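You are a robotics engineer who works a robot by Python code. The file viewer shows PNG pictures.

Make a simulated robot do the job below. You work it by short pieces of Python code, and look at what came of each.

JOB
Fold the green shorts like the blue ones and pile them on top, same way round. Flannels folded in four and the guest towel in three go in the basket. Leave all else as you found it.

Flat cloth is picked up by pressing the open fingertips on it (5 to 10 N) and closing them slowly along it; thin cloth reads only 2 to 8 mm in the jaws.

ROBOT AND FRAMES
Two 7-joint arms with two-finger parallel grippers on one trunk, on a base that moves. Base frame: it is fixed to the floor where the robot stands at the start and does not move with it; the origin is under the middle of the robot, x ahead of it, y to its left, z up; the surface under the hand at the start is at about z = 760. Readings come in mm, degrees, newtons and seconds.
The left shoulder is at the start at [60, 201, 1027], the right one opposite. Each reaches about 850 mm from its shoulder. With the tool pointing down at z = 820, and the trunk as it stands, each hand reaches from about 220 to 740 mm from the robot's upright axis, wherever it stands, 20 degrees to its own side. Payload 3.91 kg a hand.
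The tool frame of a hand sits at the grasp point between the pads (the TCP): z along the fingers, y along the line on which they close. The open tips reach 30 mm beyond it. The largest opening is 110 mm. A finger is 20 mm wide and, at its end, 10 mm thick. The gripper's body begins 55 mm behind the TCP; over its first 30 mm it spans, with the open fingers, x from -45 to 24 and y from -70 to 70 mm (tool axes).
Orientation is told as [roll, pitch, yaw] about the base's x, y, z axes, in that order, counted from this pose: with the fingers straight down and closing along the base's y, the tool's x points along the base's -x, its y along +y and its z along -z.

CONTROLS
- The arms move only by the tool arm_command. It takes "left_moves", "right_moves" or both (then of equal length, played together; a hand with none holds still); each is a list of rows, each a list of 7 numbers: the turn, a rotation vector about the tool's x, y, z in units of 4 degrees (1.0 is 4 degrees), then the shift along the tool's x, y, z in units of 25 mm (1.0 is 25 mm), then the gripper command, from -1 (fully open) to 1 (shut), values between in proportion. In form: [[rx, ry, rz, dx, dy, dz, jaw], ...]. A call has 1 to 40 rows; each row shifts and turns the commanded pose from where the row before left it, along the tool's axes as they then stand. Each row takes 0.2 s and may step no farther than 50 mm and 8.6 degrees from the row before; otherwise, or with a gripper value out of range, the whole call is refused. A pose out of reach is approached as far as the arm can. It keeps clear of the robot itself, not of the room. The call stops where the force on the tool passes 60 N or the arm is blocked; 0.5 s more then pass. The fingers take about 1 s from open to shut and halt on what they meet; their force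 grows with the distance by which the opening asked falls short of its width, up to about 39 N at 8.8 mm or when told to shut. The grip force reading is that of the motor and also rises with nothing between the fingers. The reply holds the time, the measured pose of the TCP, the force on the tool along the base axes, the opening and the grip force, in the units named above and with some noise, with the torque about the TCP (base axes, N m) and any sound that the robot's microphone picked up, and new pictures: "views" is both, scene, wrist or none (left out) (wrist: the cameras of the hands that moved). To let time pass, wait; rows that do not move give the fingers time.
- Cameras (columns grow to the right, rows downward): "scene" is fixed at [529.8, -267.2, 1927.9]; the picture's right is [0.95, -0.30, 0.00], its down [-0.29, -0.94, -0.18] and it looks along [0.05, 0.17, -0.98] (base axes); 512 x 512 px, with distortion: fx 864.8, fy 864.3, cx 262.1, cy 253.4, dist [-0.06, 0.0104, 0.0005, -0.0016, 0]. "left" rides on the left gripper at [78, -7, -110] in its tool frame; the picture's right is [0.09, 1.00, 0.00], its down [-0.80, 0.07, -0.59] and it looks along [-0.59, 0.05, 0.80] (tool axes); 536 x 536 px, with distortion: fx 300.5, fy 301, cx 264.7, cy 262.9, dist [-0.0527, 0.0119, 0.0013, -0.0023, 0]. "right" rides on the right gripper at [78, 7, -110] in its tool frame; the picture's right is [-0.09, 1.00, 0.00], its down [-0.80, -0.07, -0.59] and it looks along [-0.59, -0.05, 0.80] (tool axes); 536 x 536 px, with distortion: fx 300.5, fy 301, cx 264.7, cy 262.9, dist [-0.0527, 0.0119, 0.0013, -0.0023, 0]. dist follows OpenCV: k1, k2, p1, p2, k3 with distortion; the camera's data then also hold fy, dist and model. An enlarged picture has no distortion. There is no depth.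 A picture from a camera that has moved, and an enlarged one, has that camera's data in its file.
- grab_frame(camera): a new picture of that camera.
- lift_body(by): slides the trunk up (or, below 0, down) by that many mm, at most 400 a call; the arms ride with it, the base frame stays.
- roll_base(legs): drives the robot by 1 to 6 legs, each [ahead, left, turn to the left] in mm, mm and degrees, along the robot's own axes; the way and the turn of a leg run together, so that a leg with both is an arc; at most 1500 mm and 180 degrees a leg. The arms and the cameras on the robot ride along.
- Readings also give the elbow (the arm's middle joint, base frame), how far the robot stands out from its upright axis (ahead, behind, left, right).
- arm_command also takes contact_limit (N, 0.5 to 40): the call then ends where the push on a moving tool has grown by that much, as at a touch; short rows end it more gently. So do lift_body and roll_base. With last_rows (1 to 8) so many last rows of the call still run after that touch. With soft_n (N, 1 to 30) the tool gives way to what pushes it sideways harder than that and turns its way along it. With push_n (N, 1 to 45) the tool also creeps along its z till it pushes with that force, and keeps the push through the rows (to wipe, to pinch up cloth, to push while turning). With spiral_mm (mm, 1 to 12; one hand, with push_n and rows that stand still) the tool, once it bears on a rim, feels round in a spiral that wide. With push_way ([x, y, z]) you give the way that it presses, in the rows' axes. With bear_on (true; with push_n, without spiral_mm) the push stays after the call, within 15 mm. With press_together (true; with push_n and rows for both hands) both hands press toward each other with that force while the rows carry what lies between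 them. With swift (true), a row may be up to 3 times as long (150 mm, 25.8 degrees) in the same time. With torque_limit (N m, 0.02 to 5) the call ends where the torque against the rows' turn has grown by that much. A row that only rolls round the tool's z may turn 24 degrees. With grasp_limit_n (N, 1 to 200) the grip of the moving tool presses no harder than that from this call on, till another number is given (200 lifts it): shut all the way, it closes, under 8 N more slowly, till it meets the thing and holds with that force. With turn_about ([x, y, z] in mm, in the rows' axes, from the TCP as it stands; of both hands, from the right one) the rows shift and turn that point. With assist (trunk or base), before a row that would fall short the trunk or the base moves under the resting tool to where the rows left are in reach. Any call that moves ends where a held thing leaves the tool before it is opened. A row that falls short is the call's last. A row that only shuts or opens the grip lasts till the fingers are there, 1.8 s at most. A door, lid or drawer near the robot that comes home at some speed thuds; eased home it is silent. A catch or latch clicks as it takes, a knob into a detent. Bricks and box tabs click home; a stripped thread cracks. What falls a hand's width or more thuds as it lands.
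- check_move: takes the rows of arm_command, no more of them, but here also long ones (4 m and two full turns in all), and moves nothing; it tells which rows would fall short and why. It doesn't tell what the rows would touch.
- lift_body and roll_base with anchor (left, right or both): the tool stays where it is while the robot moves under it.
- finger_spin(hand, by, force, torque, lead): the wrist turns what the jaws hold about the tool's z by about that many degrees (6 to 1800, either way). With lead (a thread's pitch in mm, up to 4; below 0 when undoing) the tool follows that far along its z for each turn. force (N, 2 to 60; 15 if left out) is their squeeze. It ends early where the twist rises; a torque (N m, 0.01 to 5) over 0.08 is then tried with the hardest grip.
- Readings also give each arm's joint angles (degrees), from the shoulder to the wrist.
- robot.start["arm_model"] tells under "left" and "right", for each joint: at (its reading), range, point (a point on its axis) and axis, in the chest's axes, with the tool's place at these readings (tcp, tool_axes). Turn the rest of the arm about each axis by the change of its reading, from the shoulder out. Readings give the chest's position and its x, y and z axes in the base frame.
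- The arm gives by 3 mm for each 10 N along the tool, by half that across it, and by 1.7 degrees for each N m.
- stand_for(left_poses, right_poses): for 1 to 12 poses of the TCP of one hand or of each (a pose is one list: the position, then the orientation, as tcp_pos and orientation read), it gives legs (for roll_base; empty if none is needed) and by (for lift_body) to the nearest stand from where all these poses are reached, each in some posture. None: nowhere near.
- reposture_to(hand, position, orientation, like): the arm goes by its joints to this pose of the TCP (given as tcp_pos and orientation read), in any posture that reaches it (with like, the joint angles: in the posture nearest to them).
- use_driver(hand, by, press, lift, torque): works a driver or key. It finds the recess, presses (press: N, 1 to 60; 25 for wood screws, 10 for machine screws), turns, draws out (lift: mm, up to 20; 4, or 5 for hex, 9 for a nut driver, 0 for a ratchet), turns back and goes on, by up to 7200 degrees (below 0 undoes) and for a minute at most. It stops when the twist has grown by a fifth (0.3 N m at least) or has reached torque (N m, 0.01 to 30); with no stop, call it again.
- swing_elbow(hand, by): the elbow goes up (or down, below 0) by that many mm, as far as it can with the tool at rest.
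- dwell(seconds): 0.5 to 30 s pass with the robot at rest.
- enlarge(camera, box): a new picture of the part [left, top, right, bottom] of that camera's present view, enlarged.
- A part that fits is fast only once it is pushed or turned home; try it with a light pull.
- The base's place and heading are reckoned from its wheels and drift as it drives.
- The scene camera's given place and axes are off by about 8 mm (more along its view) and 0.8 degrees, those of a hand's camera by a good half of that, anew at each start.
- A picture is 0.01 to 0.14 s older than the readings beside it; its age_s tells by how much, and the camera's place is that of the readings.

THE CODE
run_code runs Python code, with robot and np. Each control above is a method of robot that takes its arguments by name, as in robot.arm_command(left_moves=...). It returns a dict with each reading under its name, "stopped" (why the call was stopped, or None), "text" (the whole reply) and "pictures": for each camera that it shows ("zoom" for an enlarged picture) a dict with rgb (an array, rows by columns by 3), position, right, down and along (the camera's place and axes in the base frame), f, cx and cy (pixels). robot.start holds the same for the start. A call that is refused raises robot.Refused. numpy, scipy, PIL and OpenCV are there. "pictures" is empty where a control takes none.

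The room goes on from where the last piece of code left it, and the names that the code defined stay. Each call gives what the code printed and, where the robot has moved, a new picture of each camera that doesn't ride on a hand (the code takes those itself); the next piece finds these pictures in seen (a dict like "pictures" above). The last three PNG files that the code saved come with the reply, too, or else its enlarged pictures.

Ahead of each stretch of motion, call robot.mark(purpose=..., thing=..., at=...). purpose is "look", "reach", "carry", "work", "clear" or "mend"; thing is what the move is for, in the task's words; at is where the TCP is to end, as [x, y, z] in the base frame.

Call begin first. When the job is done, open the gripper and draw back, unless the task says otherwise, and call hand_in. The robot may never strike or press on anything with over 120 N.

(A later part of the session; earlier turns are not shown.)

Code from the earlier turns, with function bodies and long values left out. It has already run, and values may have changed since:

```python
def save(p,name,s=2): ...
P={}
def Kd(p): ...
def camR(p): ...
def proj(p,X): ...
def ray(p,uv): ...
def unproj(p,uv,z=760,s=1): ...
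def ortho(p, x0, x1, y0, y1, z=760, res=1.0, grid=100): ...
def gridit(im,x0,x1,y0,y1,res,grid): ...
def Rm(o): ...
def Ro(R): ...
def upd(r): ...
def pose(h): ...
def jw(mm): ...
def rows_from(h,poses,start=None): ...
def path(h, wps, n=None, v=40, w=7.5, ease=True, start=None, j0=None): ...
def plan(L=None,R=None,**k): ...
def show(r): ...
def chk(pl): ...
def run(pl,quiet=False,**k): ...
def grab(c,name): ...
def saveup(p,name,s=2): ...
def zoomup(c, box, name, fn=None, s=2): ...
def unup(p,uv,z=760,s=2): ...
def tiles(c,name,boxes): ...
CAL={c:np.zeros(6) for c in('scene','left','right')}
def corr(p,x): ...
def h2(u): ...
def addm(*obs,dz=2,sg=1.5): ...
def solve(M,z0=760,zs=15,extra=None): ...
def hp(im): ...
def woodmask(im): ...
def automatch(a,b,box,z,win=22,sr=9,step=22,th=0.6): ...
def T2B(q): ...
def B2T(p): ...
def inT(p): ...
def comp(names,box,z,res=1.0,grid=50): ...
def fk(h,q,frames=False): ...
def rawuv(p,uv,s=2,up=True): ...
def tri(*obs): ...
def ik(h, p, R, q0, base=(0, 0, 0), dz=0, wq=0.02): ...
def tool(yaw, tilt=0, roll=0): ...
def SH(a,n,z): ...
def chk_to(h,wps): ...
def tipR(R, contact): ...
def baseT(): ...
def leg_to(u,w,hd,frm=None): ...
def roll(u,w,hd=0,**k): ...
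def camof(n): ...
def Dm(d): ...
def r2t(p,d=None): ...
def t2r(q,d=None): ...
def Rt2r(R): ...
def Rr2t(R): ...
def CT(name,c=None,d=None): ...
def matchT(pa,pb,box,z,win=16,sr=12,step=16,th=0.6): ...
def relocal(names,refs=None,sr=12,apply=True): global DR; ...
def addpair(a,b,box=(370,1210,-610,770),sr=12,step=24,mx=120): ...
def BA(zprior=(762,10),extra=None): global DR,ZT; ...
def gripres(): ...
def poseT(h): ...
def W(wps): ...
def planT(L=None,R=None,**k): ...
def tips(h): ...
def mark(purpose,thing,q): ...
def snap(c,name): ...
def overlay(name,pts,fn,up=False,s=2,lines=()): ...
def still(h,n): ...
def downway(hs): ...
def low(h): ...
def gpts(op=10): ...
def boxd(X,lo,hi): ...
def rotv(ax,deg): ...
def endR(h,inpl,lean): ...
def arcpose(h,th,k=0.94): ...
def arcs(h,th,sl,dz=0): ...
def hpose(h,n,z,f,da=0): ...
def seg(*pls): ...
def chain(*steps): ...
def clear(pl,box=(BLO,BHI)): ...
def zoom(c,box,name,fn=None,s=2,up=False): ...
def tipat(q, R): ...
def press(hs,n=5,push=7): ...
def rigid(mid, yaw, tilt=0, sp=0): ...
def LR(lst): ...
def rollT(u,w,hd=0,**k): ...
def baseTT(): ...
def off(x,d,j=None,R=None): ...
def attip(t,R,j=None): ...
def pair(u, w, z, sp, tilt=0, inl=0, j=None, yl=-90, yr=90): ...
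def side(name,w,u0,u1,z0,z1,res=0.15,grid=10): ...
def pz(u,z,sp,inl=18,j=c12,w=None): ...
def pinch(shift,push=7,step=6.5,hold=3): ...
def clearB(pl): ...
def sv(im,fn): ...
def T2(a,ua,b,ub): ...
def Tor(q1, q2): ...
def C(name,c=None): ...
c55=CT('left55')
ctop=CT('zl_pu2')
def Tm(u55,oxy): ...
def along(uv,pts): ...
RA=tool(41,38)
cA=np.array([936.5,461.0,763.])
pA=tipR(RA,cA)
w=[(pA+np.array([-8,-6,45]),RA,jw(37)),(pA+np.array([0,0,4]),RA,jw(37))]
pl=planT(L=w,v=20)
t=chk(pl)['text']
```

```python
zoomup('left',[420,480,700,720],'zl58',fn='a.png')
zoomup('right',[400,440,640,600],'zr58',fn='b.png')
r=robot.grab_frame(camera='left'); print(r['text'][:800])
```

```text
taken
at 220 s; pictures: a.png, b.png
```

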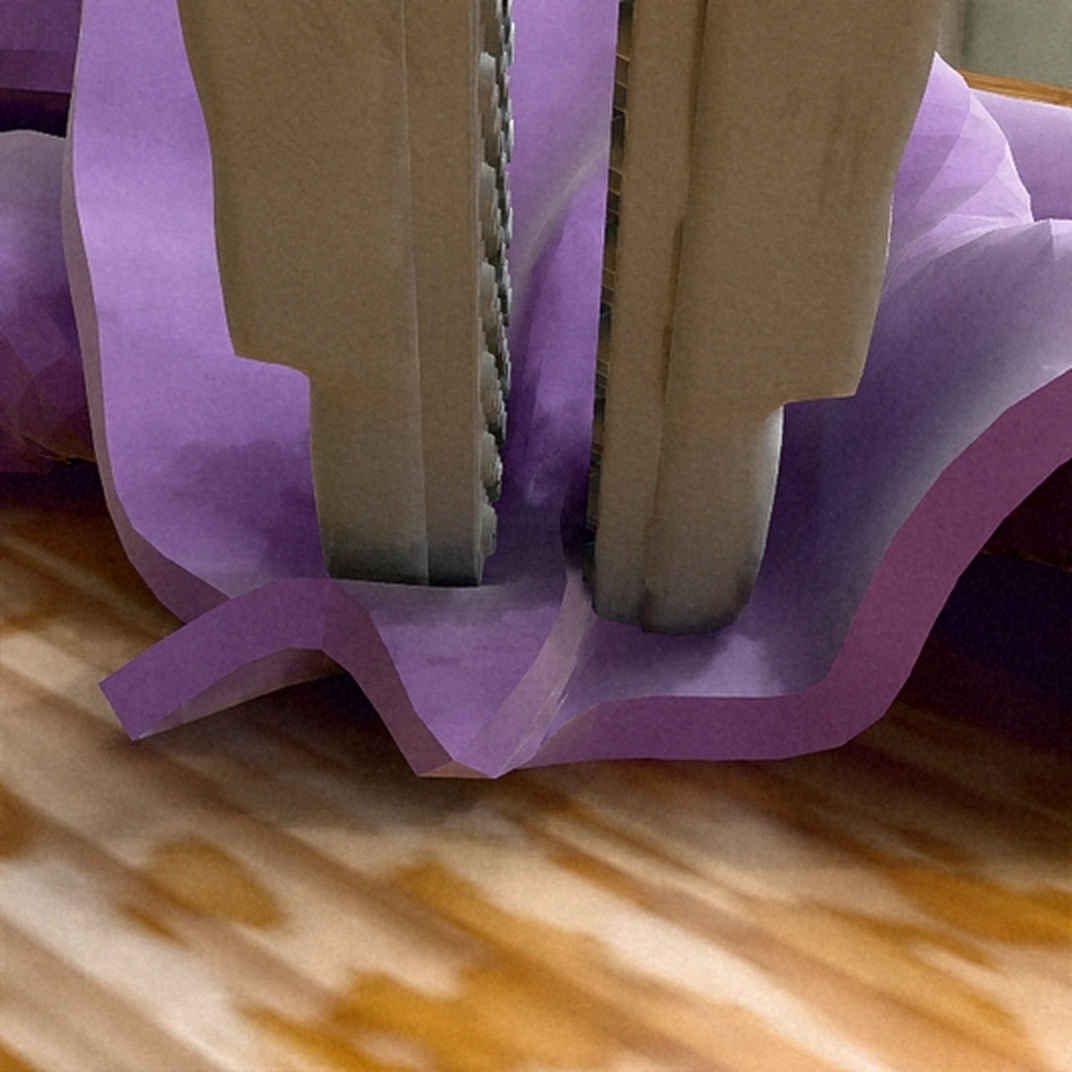

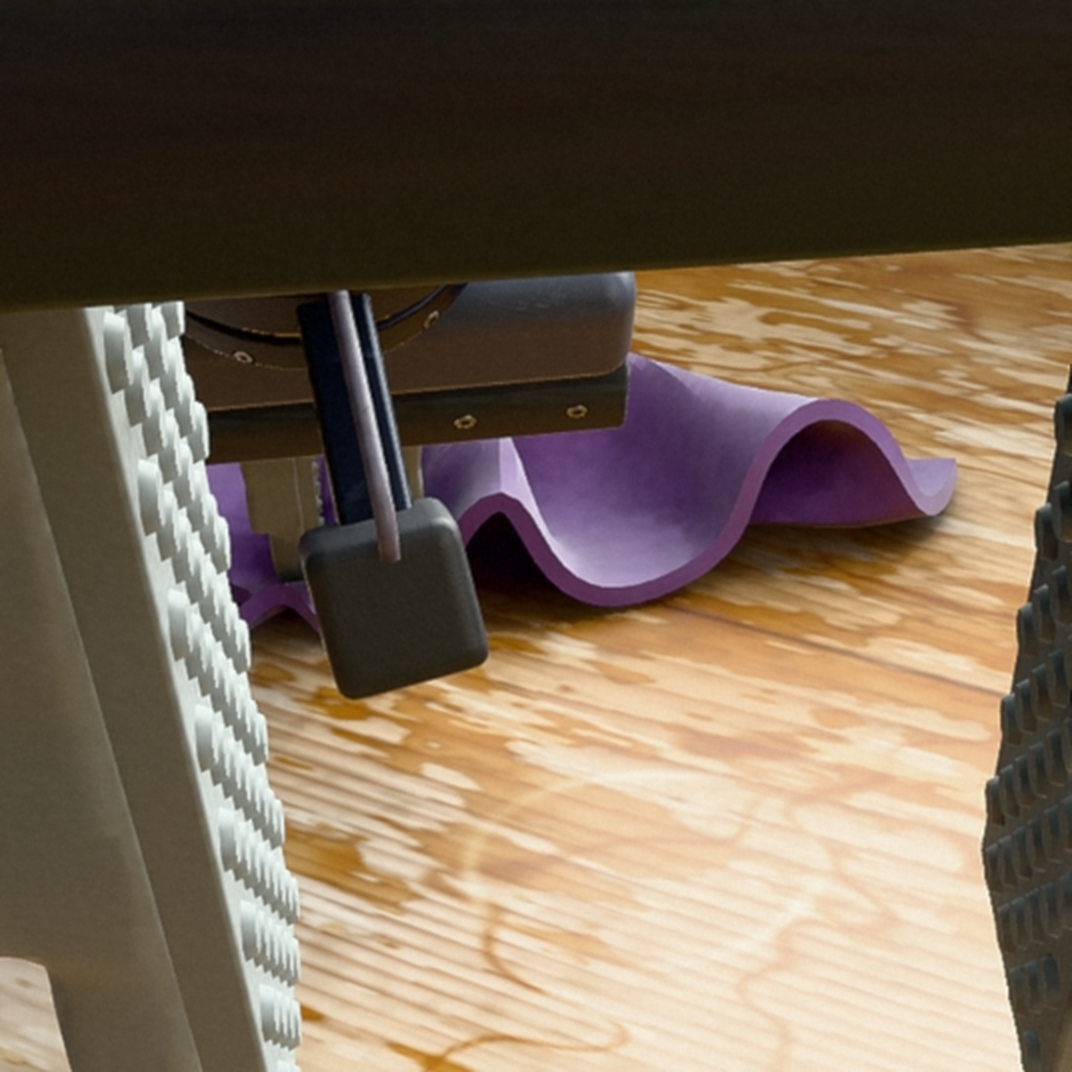

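```python
r=upd(robot.dwell(seconds=0.5)); show(r); print(r['text'][:1500])
zoomup('left',[420,480,700,720],'zl59',fn='a.png')
```

```text
t 220.6 stopped: None
  left [1015.7, 135.1, 792.4] [-0.2, -38.5, 22.7] F [1.1, 1.3, 6.7] open 6.0 gf 6.5 J [-25.8, 102.7, -92.9, 29.0, 47.7, 52.7, 54.1] el [605.0, 183.9, 1007.0]
  right [657.6, -30.2, 956.2] [-0.3, -24.9, 19.4] F [0.5, 0.0, -0.2] open 41.5 gf 0.0 J [-55.9, 36.4, -65.0, 112.5, 48.5, 38.2, -75.5] el [373.0, 72.0, 1340.0]
  base [255.7, 254.2, -18.4] trunk [-471.0, 119.0] out [790.0, 290.0, 290.0, 300.0]
time_s: 220.6
left_tcp_pos: [1015.7, 135.1, 792.4]
left_orientation: [-0.2, -38.5, 22.7]
left_force: [1.1, 1.3, 6.7]
left_mean force: [1.08, 1.4, 6.61]
left_moment: [-0.01, -0.11, -0.07]
left_opening: 6.0
left_grasp_force: 6.5
left_joint angles: [-25.8, 102.7, -92.9, 29.0, 47.7, 52.7, 54.1]
left_elbow: [605.0, 183.9, 1007.0]
right_tcp_pos: [657.6, -30.2, 956.2]
right_orientation: [-0.3, -24.9, 19.4]
right_force: [0.5, 0.0, -0.2]
right_mean force: [0.62, 0.05, -0.33]
right_moment: [-0.01, 0.04, 0.0]
right_opening: 41.5
right_grasp_force: 0.0
right_joint angles: [-55.9, 36.4, -65.0, 112.5, 48.5, 38.2, -75.5]
right_elbow: [373.0, 72.0, 1340.0]
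trunk travel left (down, up): [-471.0, 119.0]
robot x, y, heading: [255.7, 254.2, -18.4]
stands out: [790.0, 290.0, 290.0, 300.0]
chest position: [255.1, 257.4, 1031.2]
chest axes: [[0.9485, -0.3167, -0.0021], [0.3167, 0.9485, 0.0004], [0.0018, -0.001, 1.0]]
at 221 s; pictures: scene, a.png
```

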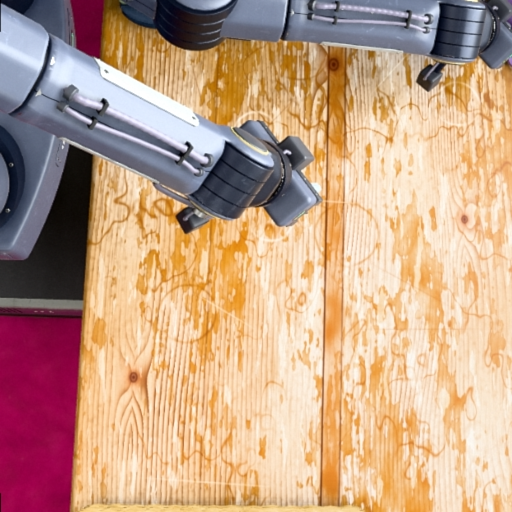

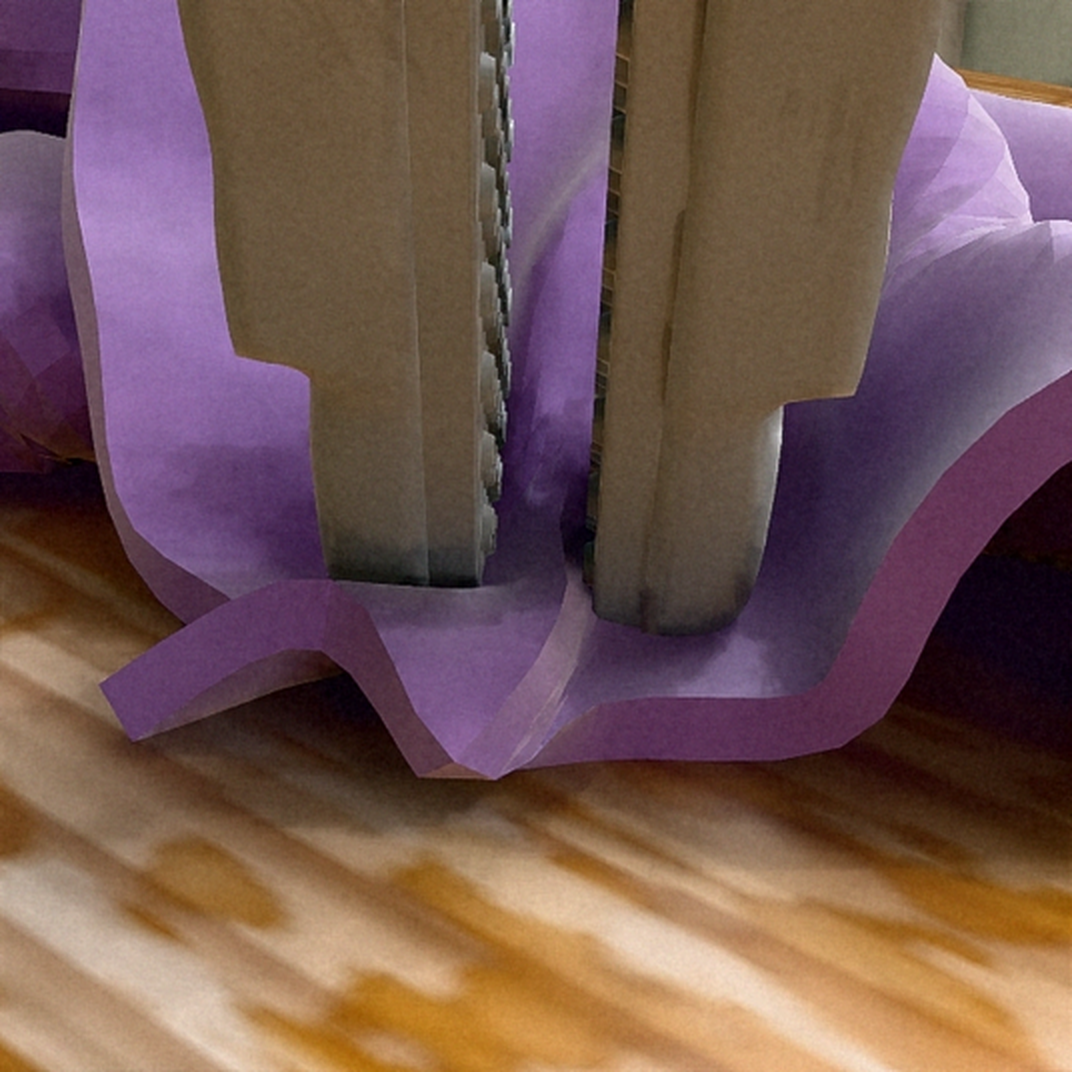

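```python
p0,R0_=poseT('left')
pl=planT(L=[(p0+np.array([-10,-4,26]),RA,None)],v=12)
mark('work','purple flannel',p0+np.array([-10,-4,26]))
run(pl)
snap('left','left60'); saveup(P['left60'],'a.png',2)
```

```text
t 221.7 stopped: None
  left [1004.8, 134.3, 815.1] [0.3, -37.7, 22.5] F [-0.5, 0.3, 0.4] open 5.3 gf 3.8 J [-29.9, 100.5, -91.0, 35.0, 47.9, 53.1, 50.5] el [591.0, 172.0, 1026.0]
  right [657.6, -30.3, 956.2] [-0.2, -24.9, 19.4] F [0.7, 0.0, -0.3] open 41.5 gf 0.1 J [-56.0, 36.3, -65.1, 112.6, 48.5, 38.2, -75.5] el [372.0, 72.0, 1340.0]
  base [255.7, 254.2, -18.4] trunk [-471.0, 119.0] out [780.0, 290.0, 300.0, 300.0]
at 222 s; pictures: scene, a.png
```

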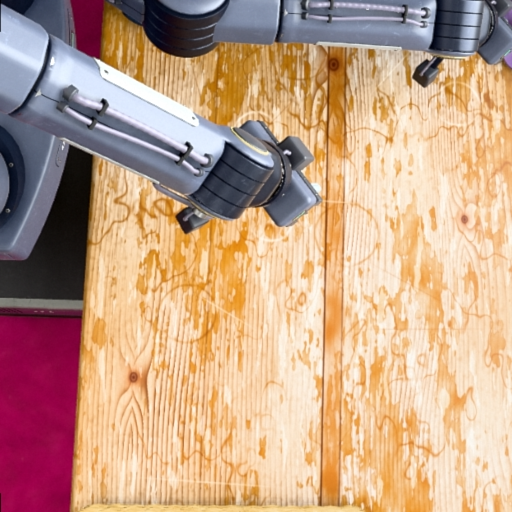

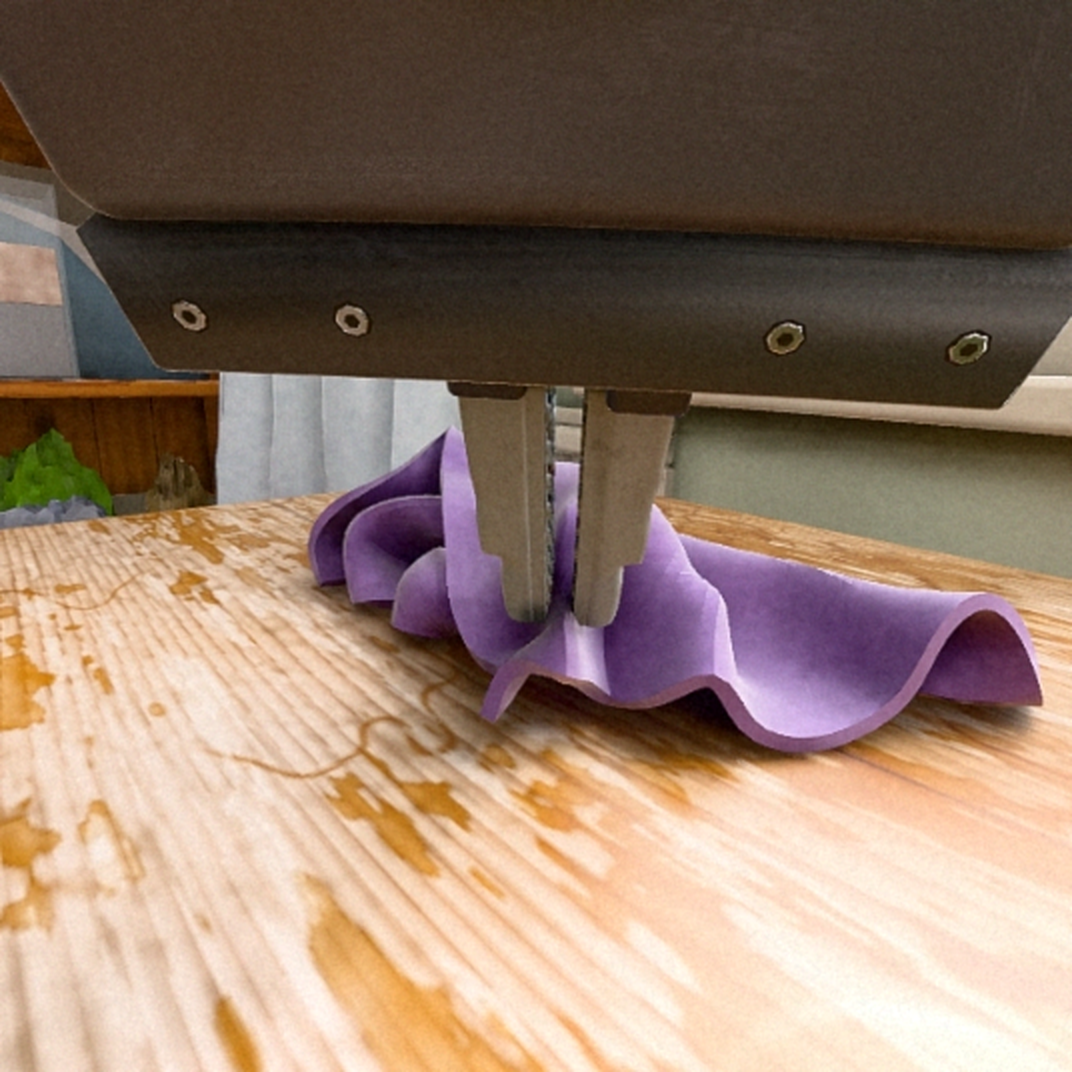

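```python
PILE=([380,425,760],[665,735,838])
w=[attip([860,488,800],tool(45,32)),attip([780,528,802],tool(50,20)),attip([712,562,803],tool(55,8))]
pl=planT(L=w,v=22); clear(pl,box=PILE); t=chk(pl)['text']; print(t[:300])
if 'every row' in t:
    mark('work','purple flannel',[710,559,833])
    run(pl)
    snap('left','left61'); snap('right','right61'); snap('scene','sc61')
    saveup(P['left61'],'a.png',2); zoomup('right',[200,420,700,760],'zr61',fn='b.png')
```

```text
left 11 rows; basket 25 min z 788.5
every row is in reach
every row is in reach
t 224.9 stopped: None
  left [849.0, 305.8, 833.2] [-0.2, -7.8, 36.7] F [0.2, 0.2, 0.1] open 5.3 gf 3.6 J [-39.1, 76.7, -76.3, 87.1, 57.8, 56.1, 16.7] el [563.0, 190.0, 1171.0]
  right [657.7, -30.1, 956.2] [-0.3, -24.9, 19.4] F [0.6, 0.0, -0.2] open 41.5 gf 0.2 J [-56.0, 36.3, -65.1, 112.5, 48.5, 38.3, -75.4] el [373.0, 72.0, 1340.0]
  base [255.7, 254.2, -18.4] trunk [-471.0, 119.0] out [610.0, 290.0, 300.0, 300.0]
at 225 s; pictures: scene, a.png, b.png
```

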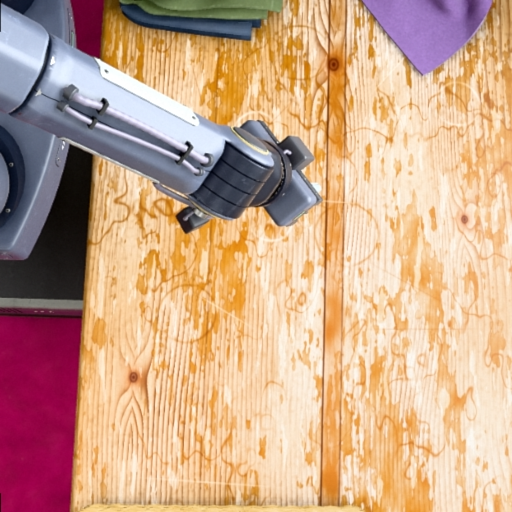

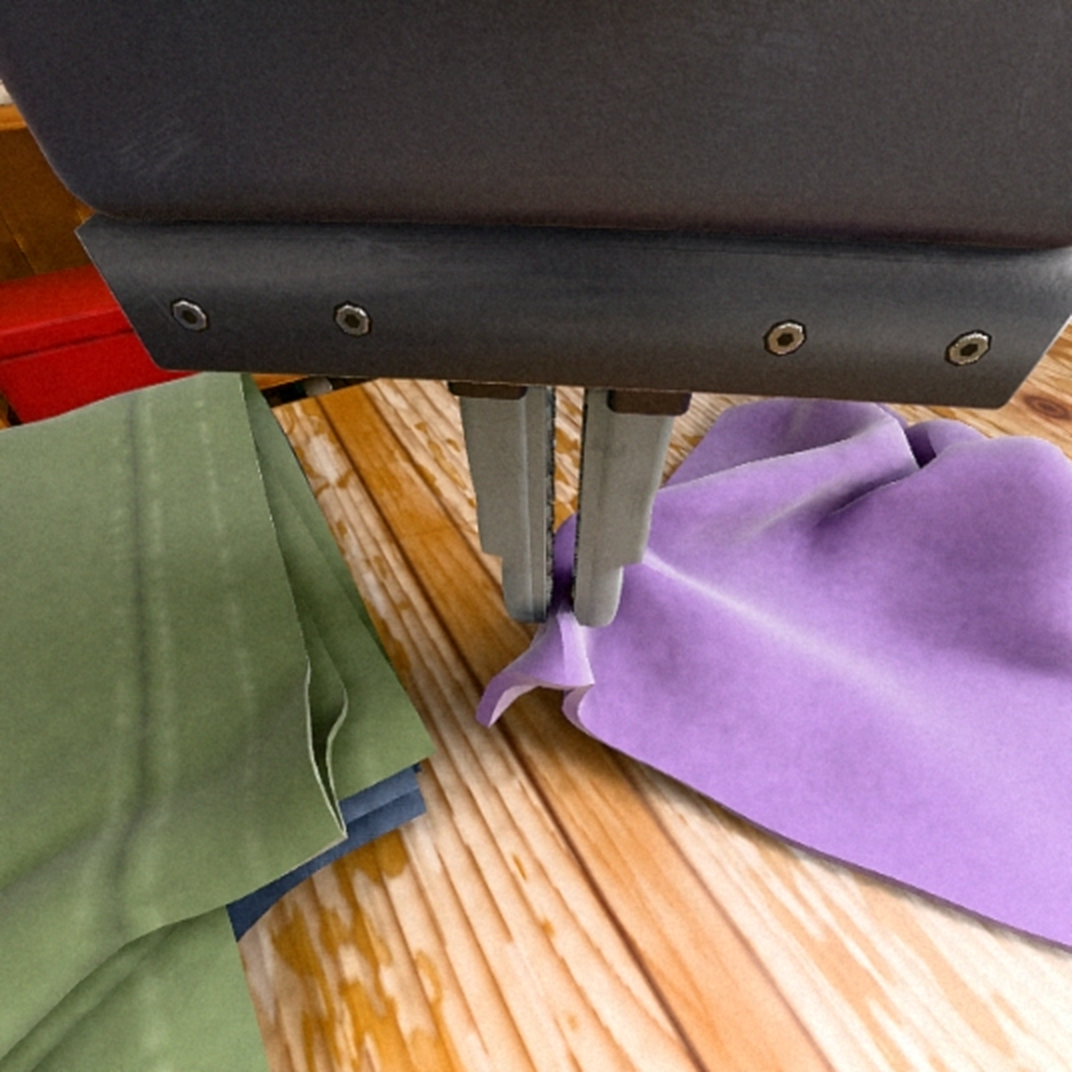

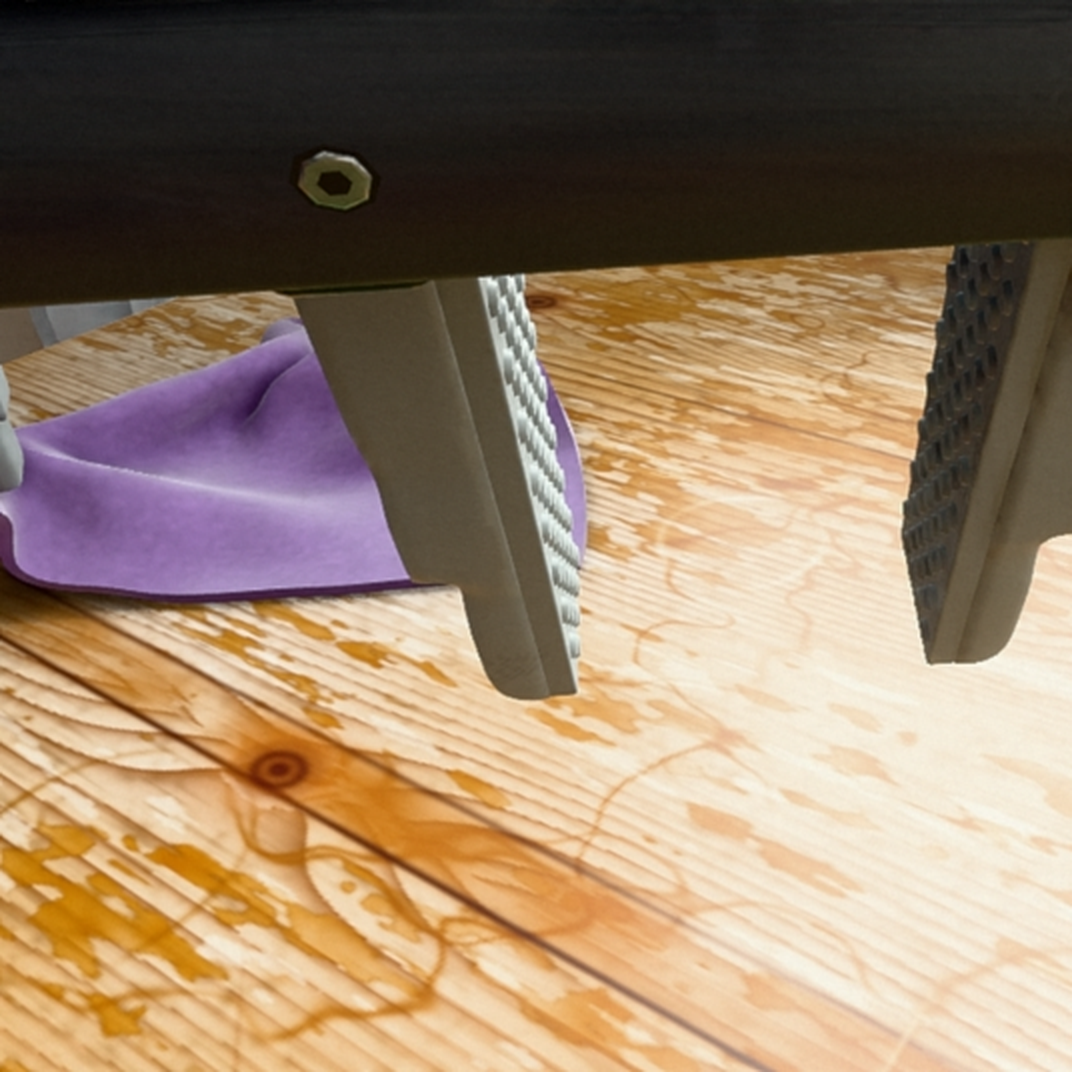

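```python
zoom('scene',[340,0,512,110],'sczs61',fn='b.png')
sv(ortho(CT('sczs61'),700,960,320,520,z=764,res=0.25,grid=20),'a.png')
sv(ortho(CT('left61'),640,1000,340,720,z=764,res=0.4,grid=20),'c.png')
```

```text
at 225 s; pictures: b.png, a.png, c.png
```

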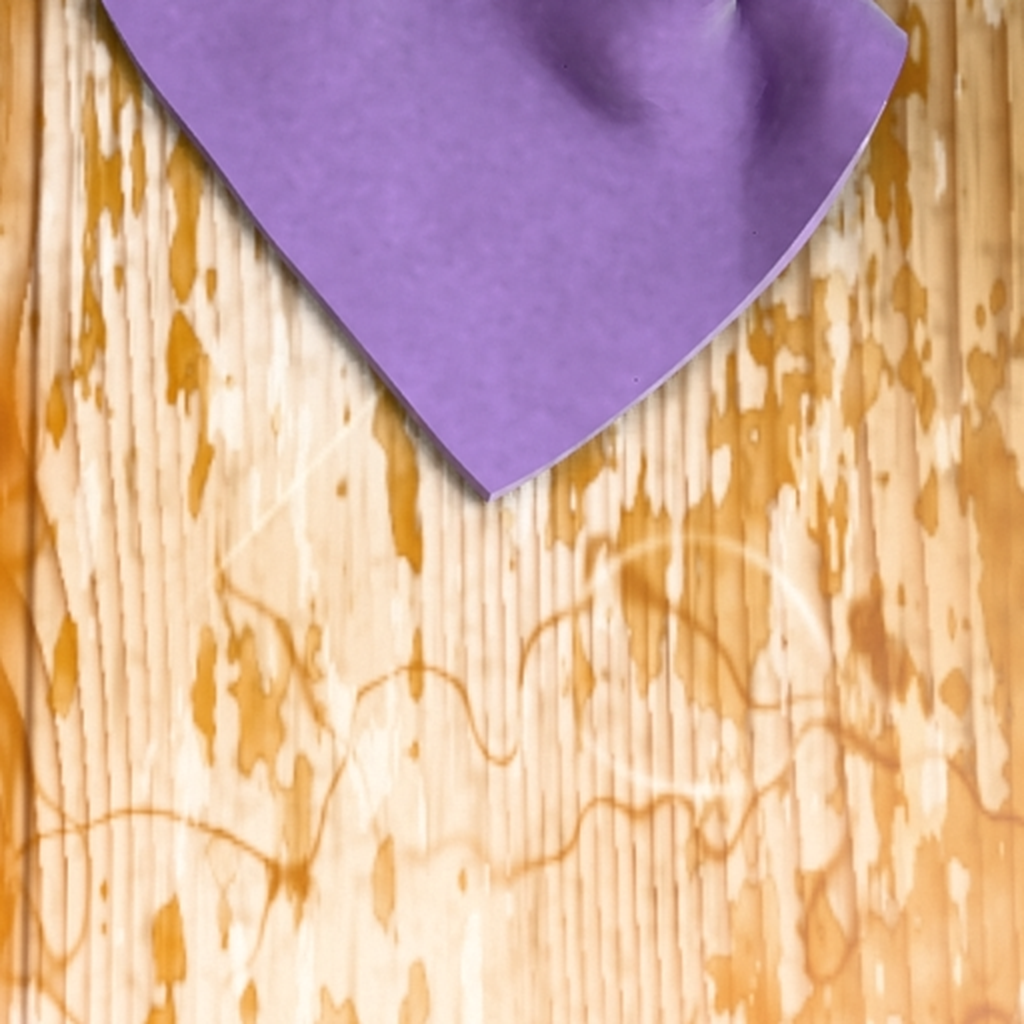

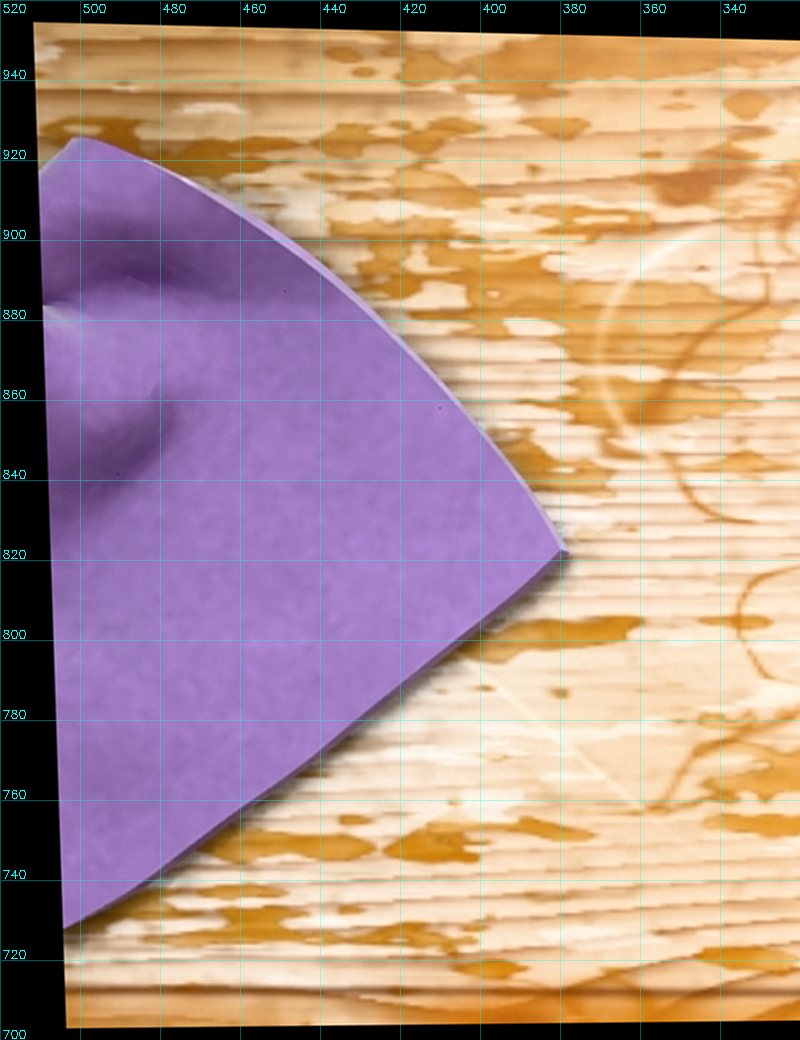

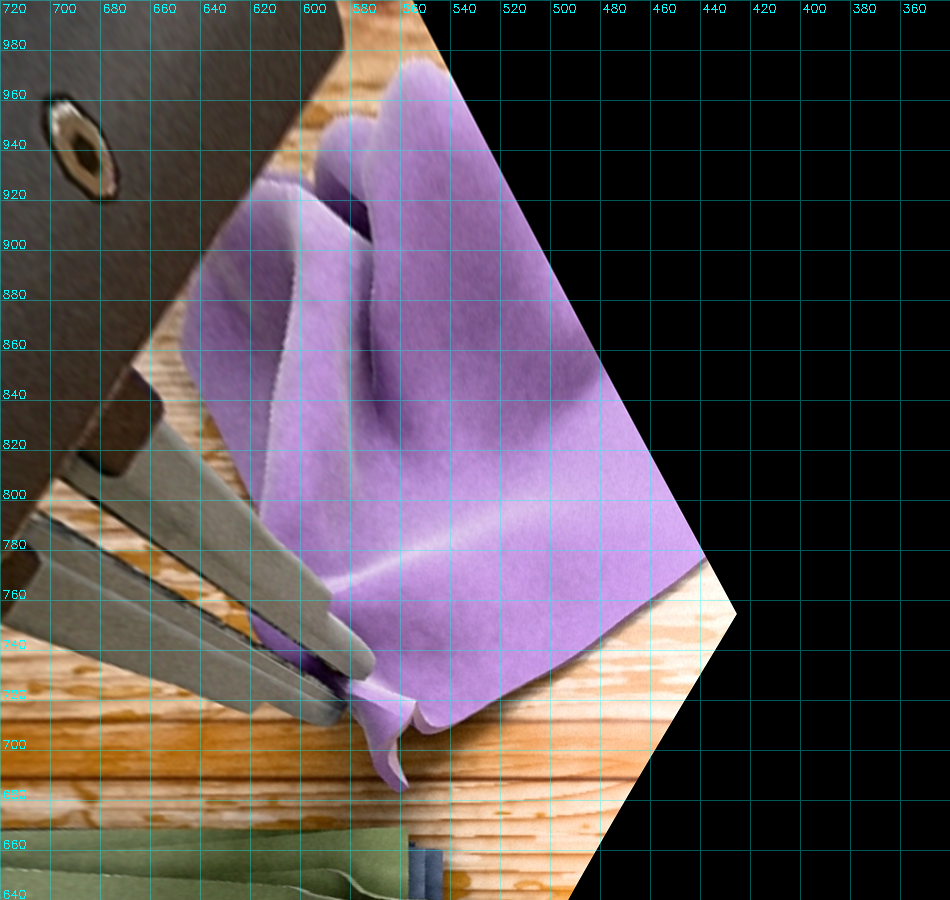

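```python
eB=np.array([-0.617,0.787,0]); fB=np.array([0.787,0.617,0])
RB=tool(38,15); cB=np.array([822,379,763.])+44*eB+19*fB; pB=tipR(RB,cB); print(cB)
wR=[(pB+np.array([-70,-90,95]),tool(38,20),jw(46)),(pB+np.array([-6,-8,38]),RB,jw(46)),(pB+np.array([0,0,4]),RB,jw(46))]
wL=[attip([713,561,800],tool(45,10,-12))]
pl=planT(L=wL,R=wR,v=28); clear(pl,box=PILE); t=chk(pl)['text']; print(t[:500])
```

```text
[809.8 425.4 763. ]
left 14 rows; basket 22 min z 798.1
right 14 rows; basket 67 min z 768.4
hands apart 70
every row is in reach
every row is in reach
at 225 s; pictures: scene
```

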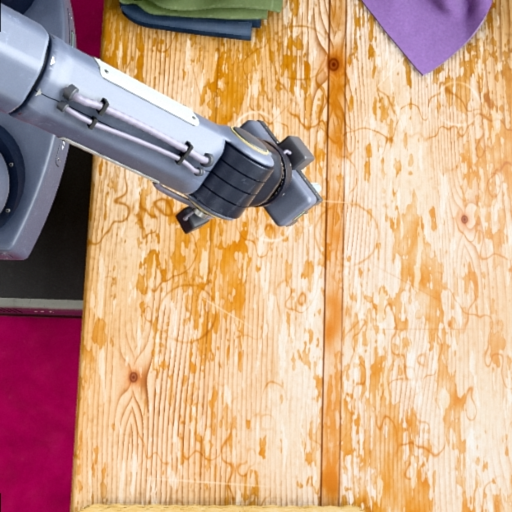

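```python
mark('reach','purple flannel',pB)
r=run(pl)
if not r['stopped']:
    press(['right'],n=4,push=7)
    snap('right','right62')
    mark('work','purple flannel',pB+20*eB)
    pinch({'right':list(20*eB)},step=6)
    snap('right','right63'); snap('left','left63')
    saveup(P['right62'],'a.png',2); saveup(P['right63'],'b.png',2); saveup(P['left63'],'c.png',2)
```

```text
t 229.6 stopped: None
  left [846.8, 310.7, 829.0] [-11.8, -9.8, 27.0] F [-0.5, 0.5, -0.4] open 3.6 gf 39.1 J [-27.7, 54.3, -49.1, 96.8, 43.8, 29.7, 4.7] el [588.0, 304.0, 1257.0]
  right [903.4, 147.9, 797.8] [0.1, -14.8, 19.9] F [0.5, 0.0, -0.2] open 44.4 gf 0.1 J [-39.4, 90.8, -54.4, 39.6, 48.0, 57.5, -28.8] el [558.0, 158.0, 1097.0]
  base [255.7, 254.2, -18.4] trunk [-471.0, 119.0] out [690.0, 290.0, 300.0, 300.0]
t 230.7 stopped: None
  left [846.2, 310.6, 828.8] [-11.8, -9.8, 27.0] F [-0.5, 0.1, 0.4] open 3.6 gf 38.8 J [-27.6, 54.3, -49.0, 96.8, 43.8, 29.7, 4.7] el [588.0, 304.0, 1256.0]
  right [902.5, 147.9, 795.2] [0.1, -14.9, 20.0] F [-0.8, 0.2, 7.4] open 44.4 gf 0.0 J [-39.4, 90.9, -54.1, 39.9, 48.0, 57.0, -29.1] el [559.0, 158.0, 1096.0]
  base [255.7, 254.2, -18.4] trunk [-471.0, 119.0] out [690.0, 290.0, 300.0, 300.0]
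{'right': (array([815.3, 429.9, 766.2]), np.float64(764.2))}
t 233.1 stopped: None
  left [846.3, 310.5, 828.8] [-11.8, -9.8, 27.0] F [-0.6, 0.3, 0.5] open 3.6 gf 39.4 J [-27.6, 54.3, -49.1, 96.9, 43.8, 29.7, 4.7] el [588.0, 304.0, 1256.0]
  right [896.9, 166.3, 795.5] [-0.2, -14.9, 19.8] F [1.4, -2.3, 6.5] open 0.0 gf 26.1 J [-41.9, 91.0, -53.8, 41.5, 47.7, 56.1, -27.3] el [553.0, 171.0, 1099.0]
  base [255.7, 254.2, -18.4] trunk [-471.0, 119.0] out [680.0, 290.0, 300.0, 300.0]
{'right': (array([804.4, 445.4, 766.5]), np.float64(764.5))}
at 233 s; pictures: scene, a.png, b.png, c.png
```

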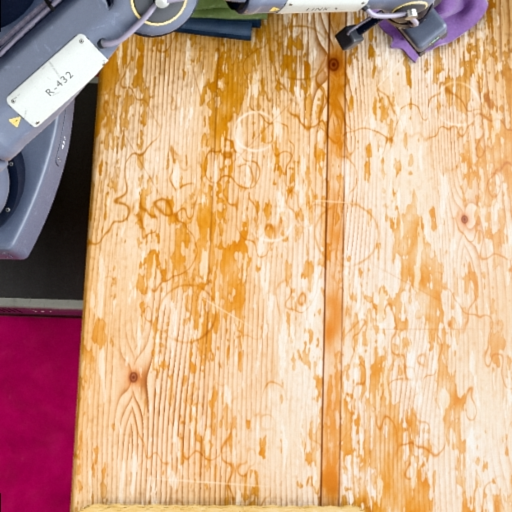

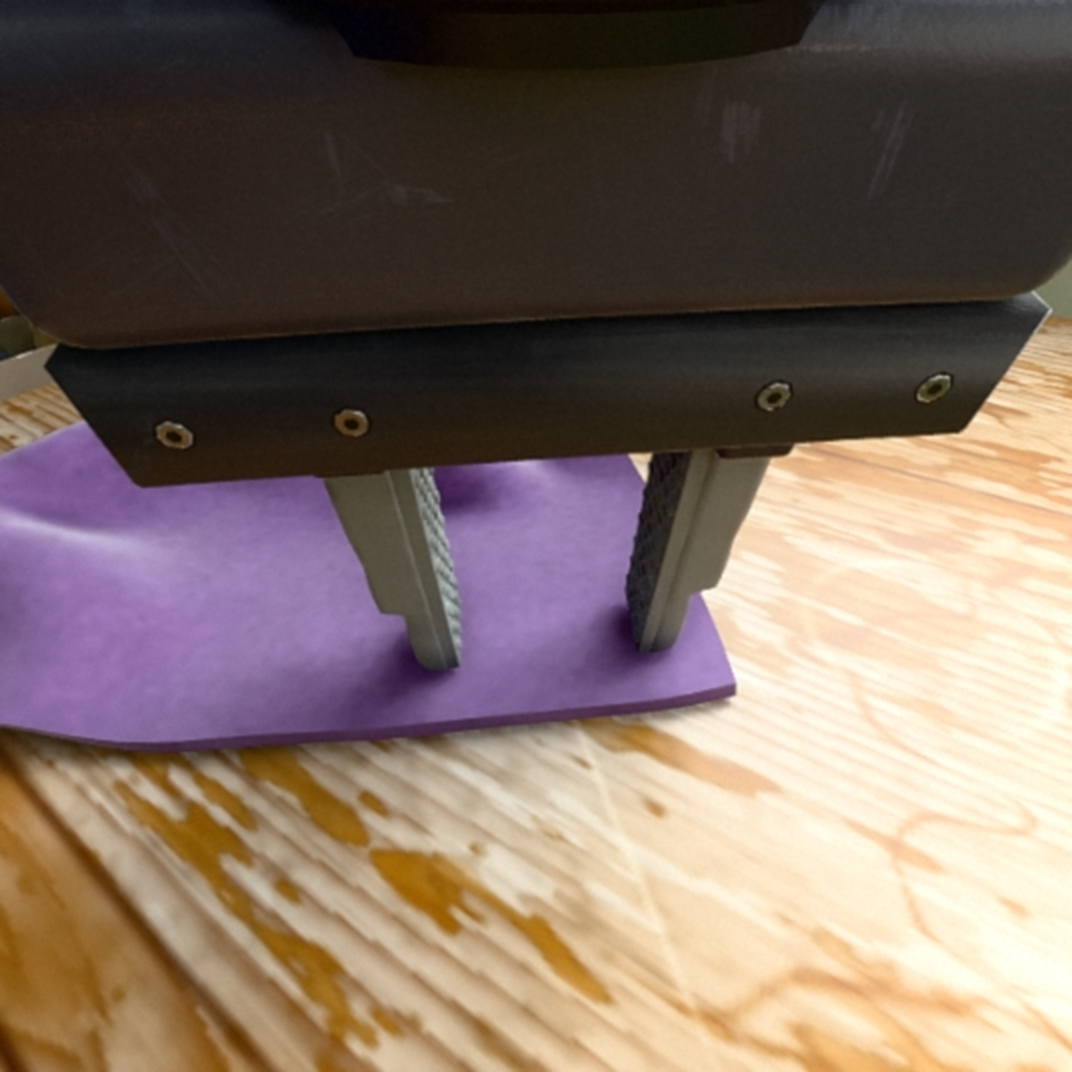

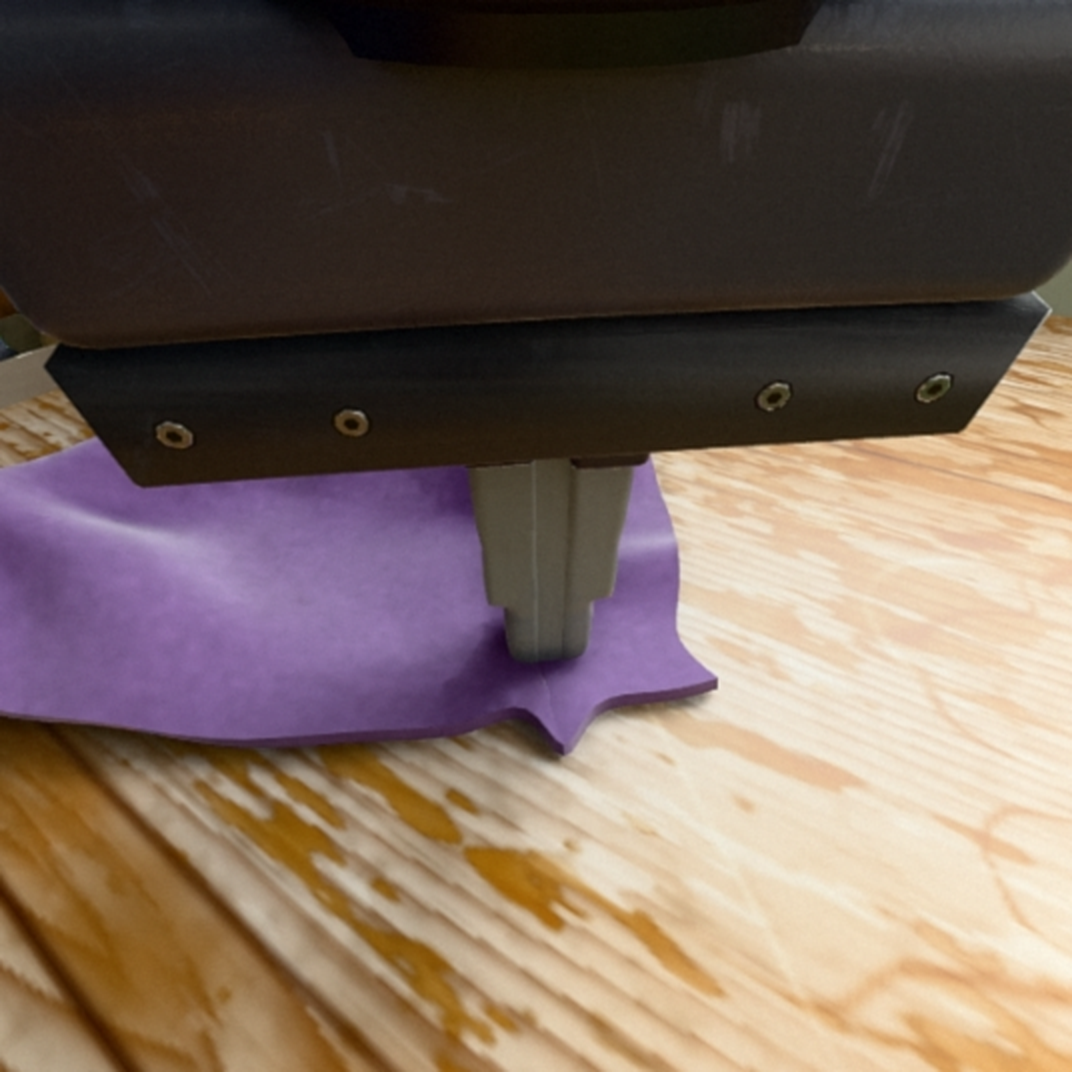

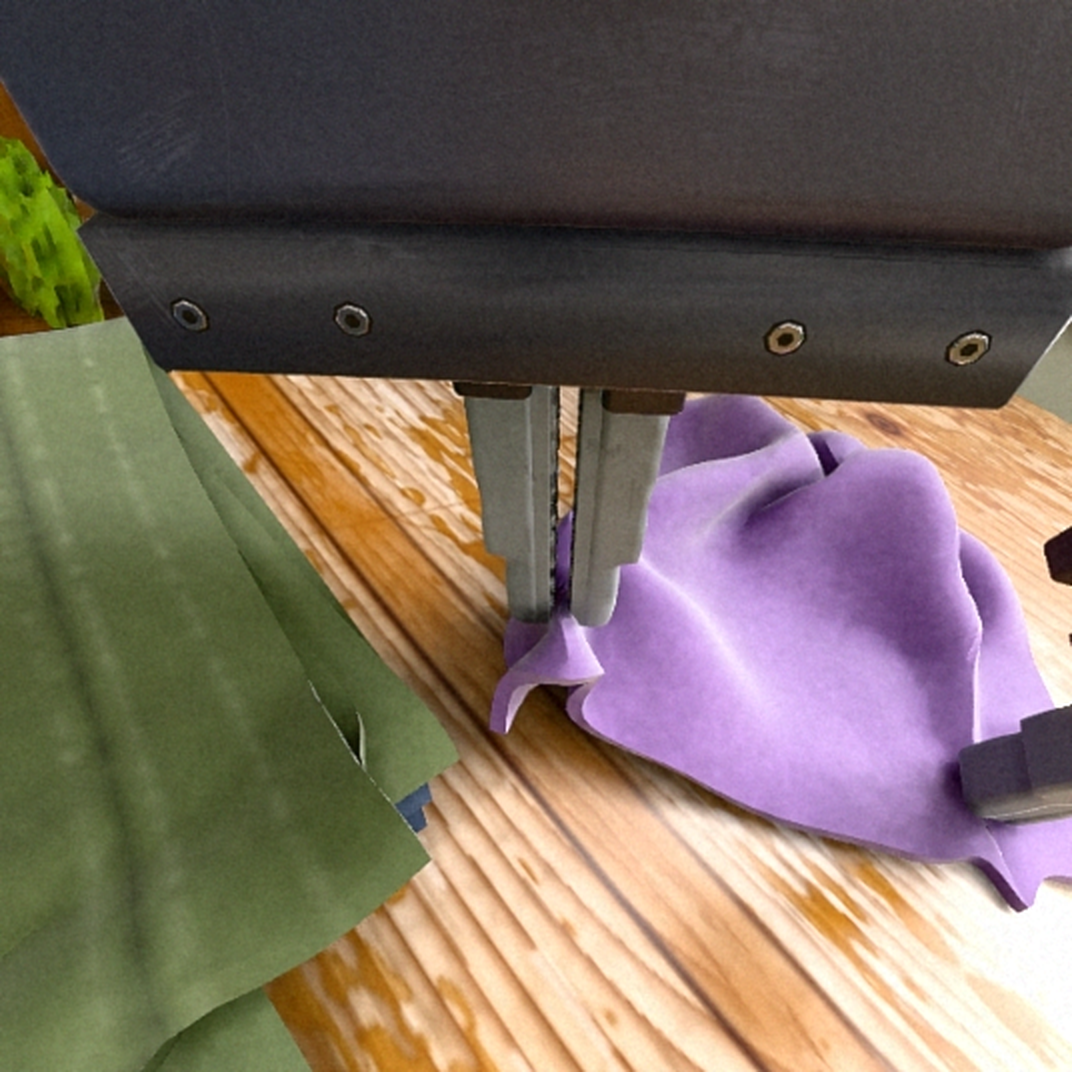

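```python
p0,_=poseT('right')
pl=planT(R=[(p0+np.array([0,0,14]),RB,1.0),(p0+np.array([-1,-3,26]),tool(38,10),jw(44))],v=10,ease=False)
print(chk(pl)['text'][:200])
mark('mend','purple flannel',p0+np.array([-1,-3,26]))
run(pl)
snap('right','right64'); snap('left','left64')
saveup(P['right64'],'a.png',2); zoomup('left',[760,620,1071,960],'zl64',fn='b.png')
```

```text
every row is in reach
every row is in reach
t 234.4 stopped: None
  left [846.4, 310.7, 828.9] [-11.8, -9.8, 27.0] F [-0.4, 0.3, 0.5] open 3.6 gf 39.2 J [-27.7, 54.2, -49.1, 96.9, 43.8, 29.6, 4.7] el [588.0, 304.0, 1257.0]
  right [894.8, 164.6, 817.7] [0.3, -10.2, 19.6] F [0.7, 0.1, 0.0] open 44.2 gf 0.1 J [-40.1, 90.8, -55.2, 34.6, 44.6, 65.7, -23.1] el [557.0, 162.0, 1098.0]
  base [255.7, 254.2, -18.4] trunk [-471.0, 119.0] out [680.0, 290.0, 300.0, 300.0]
at 234 s; pictures: scene, a.png, b.png
```

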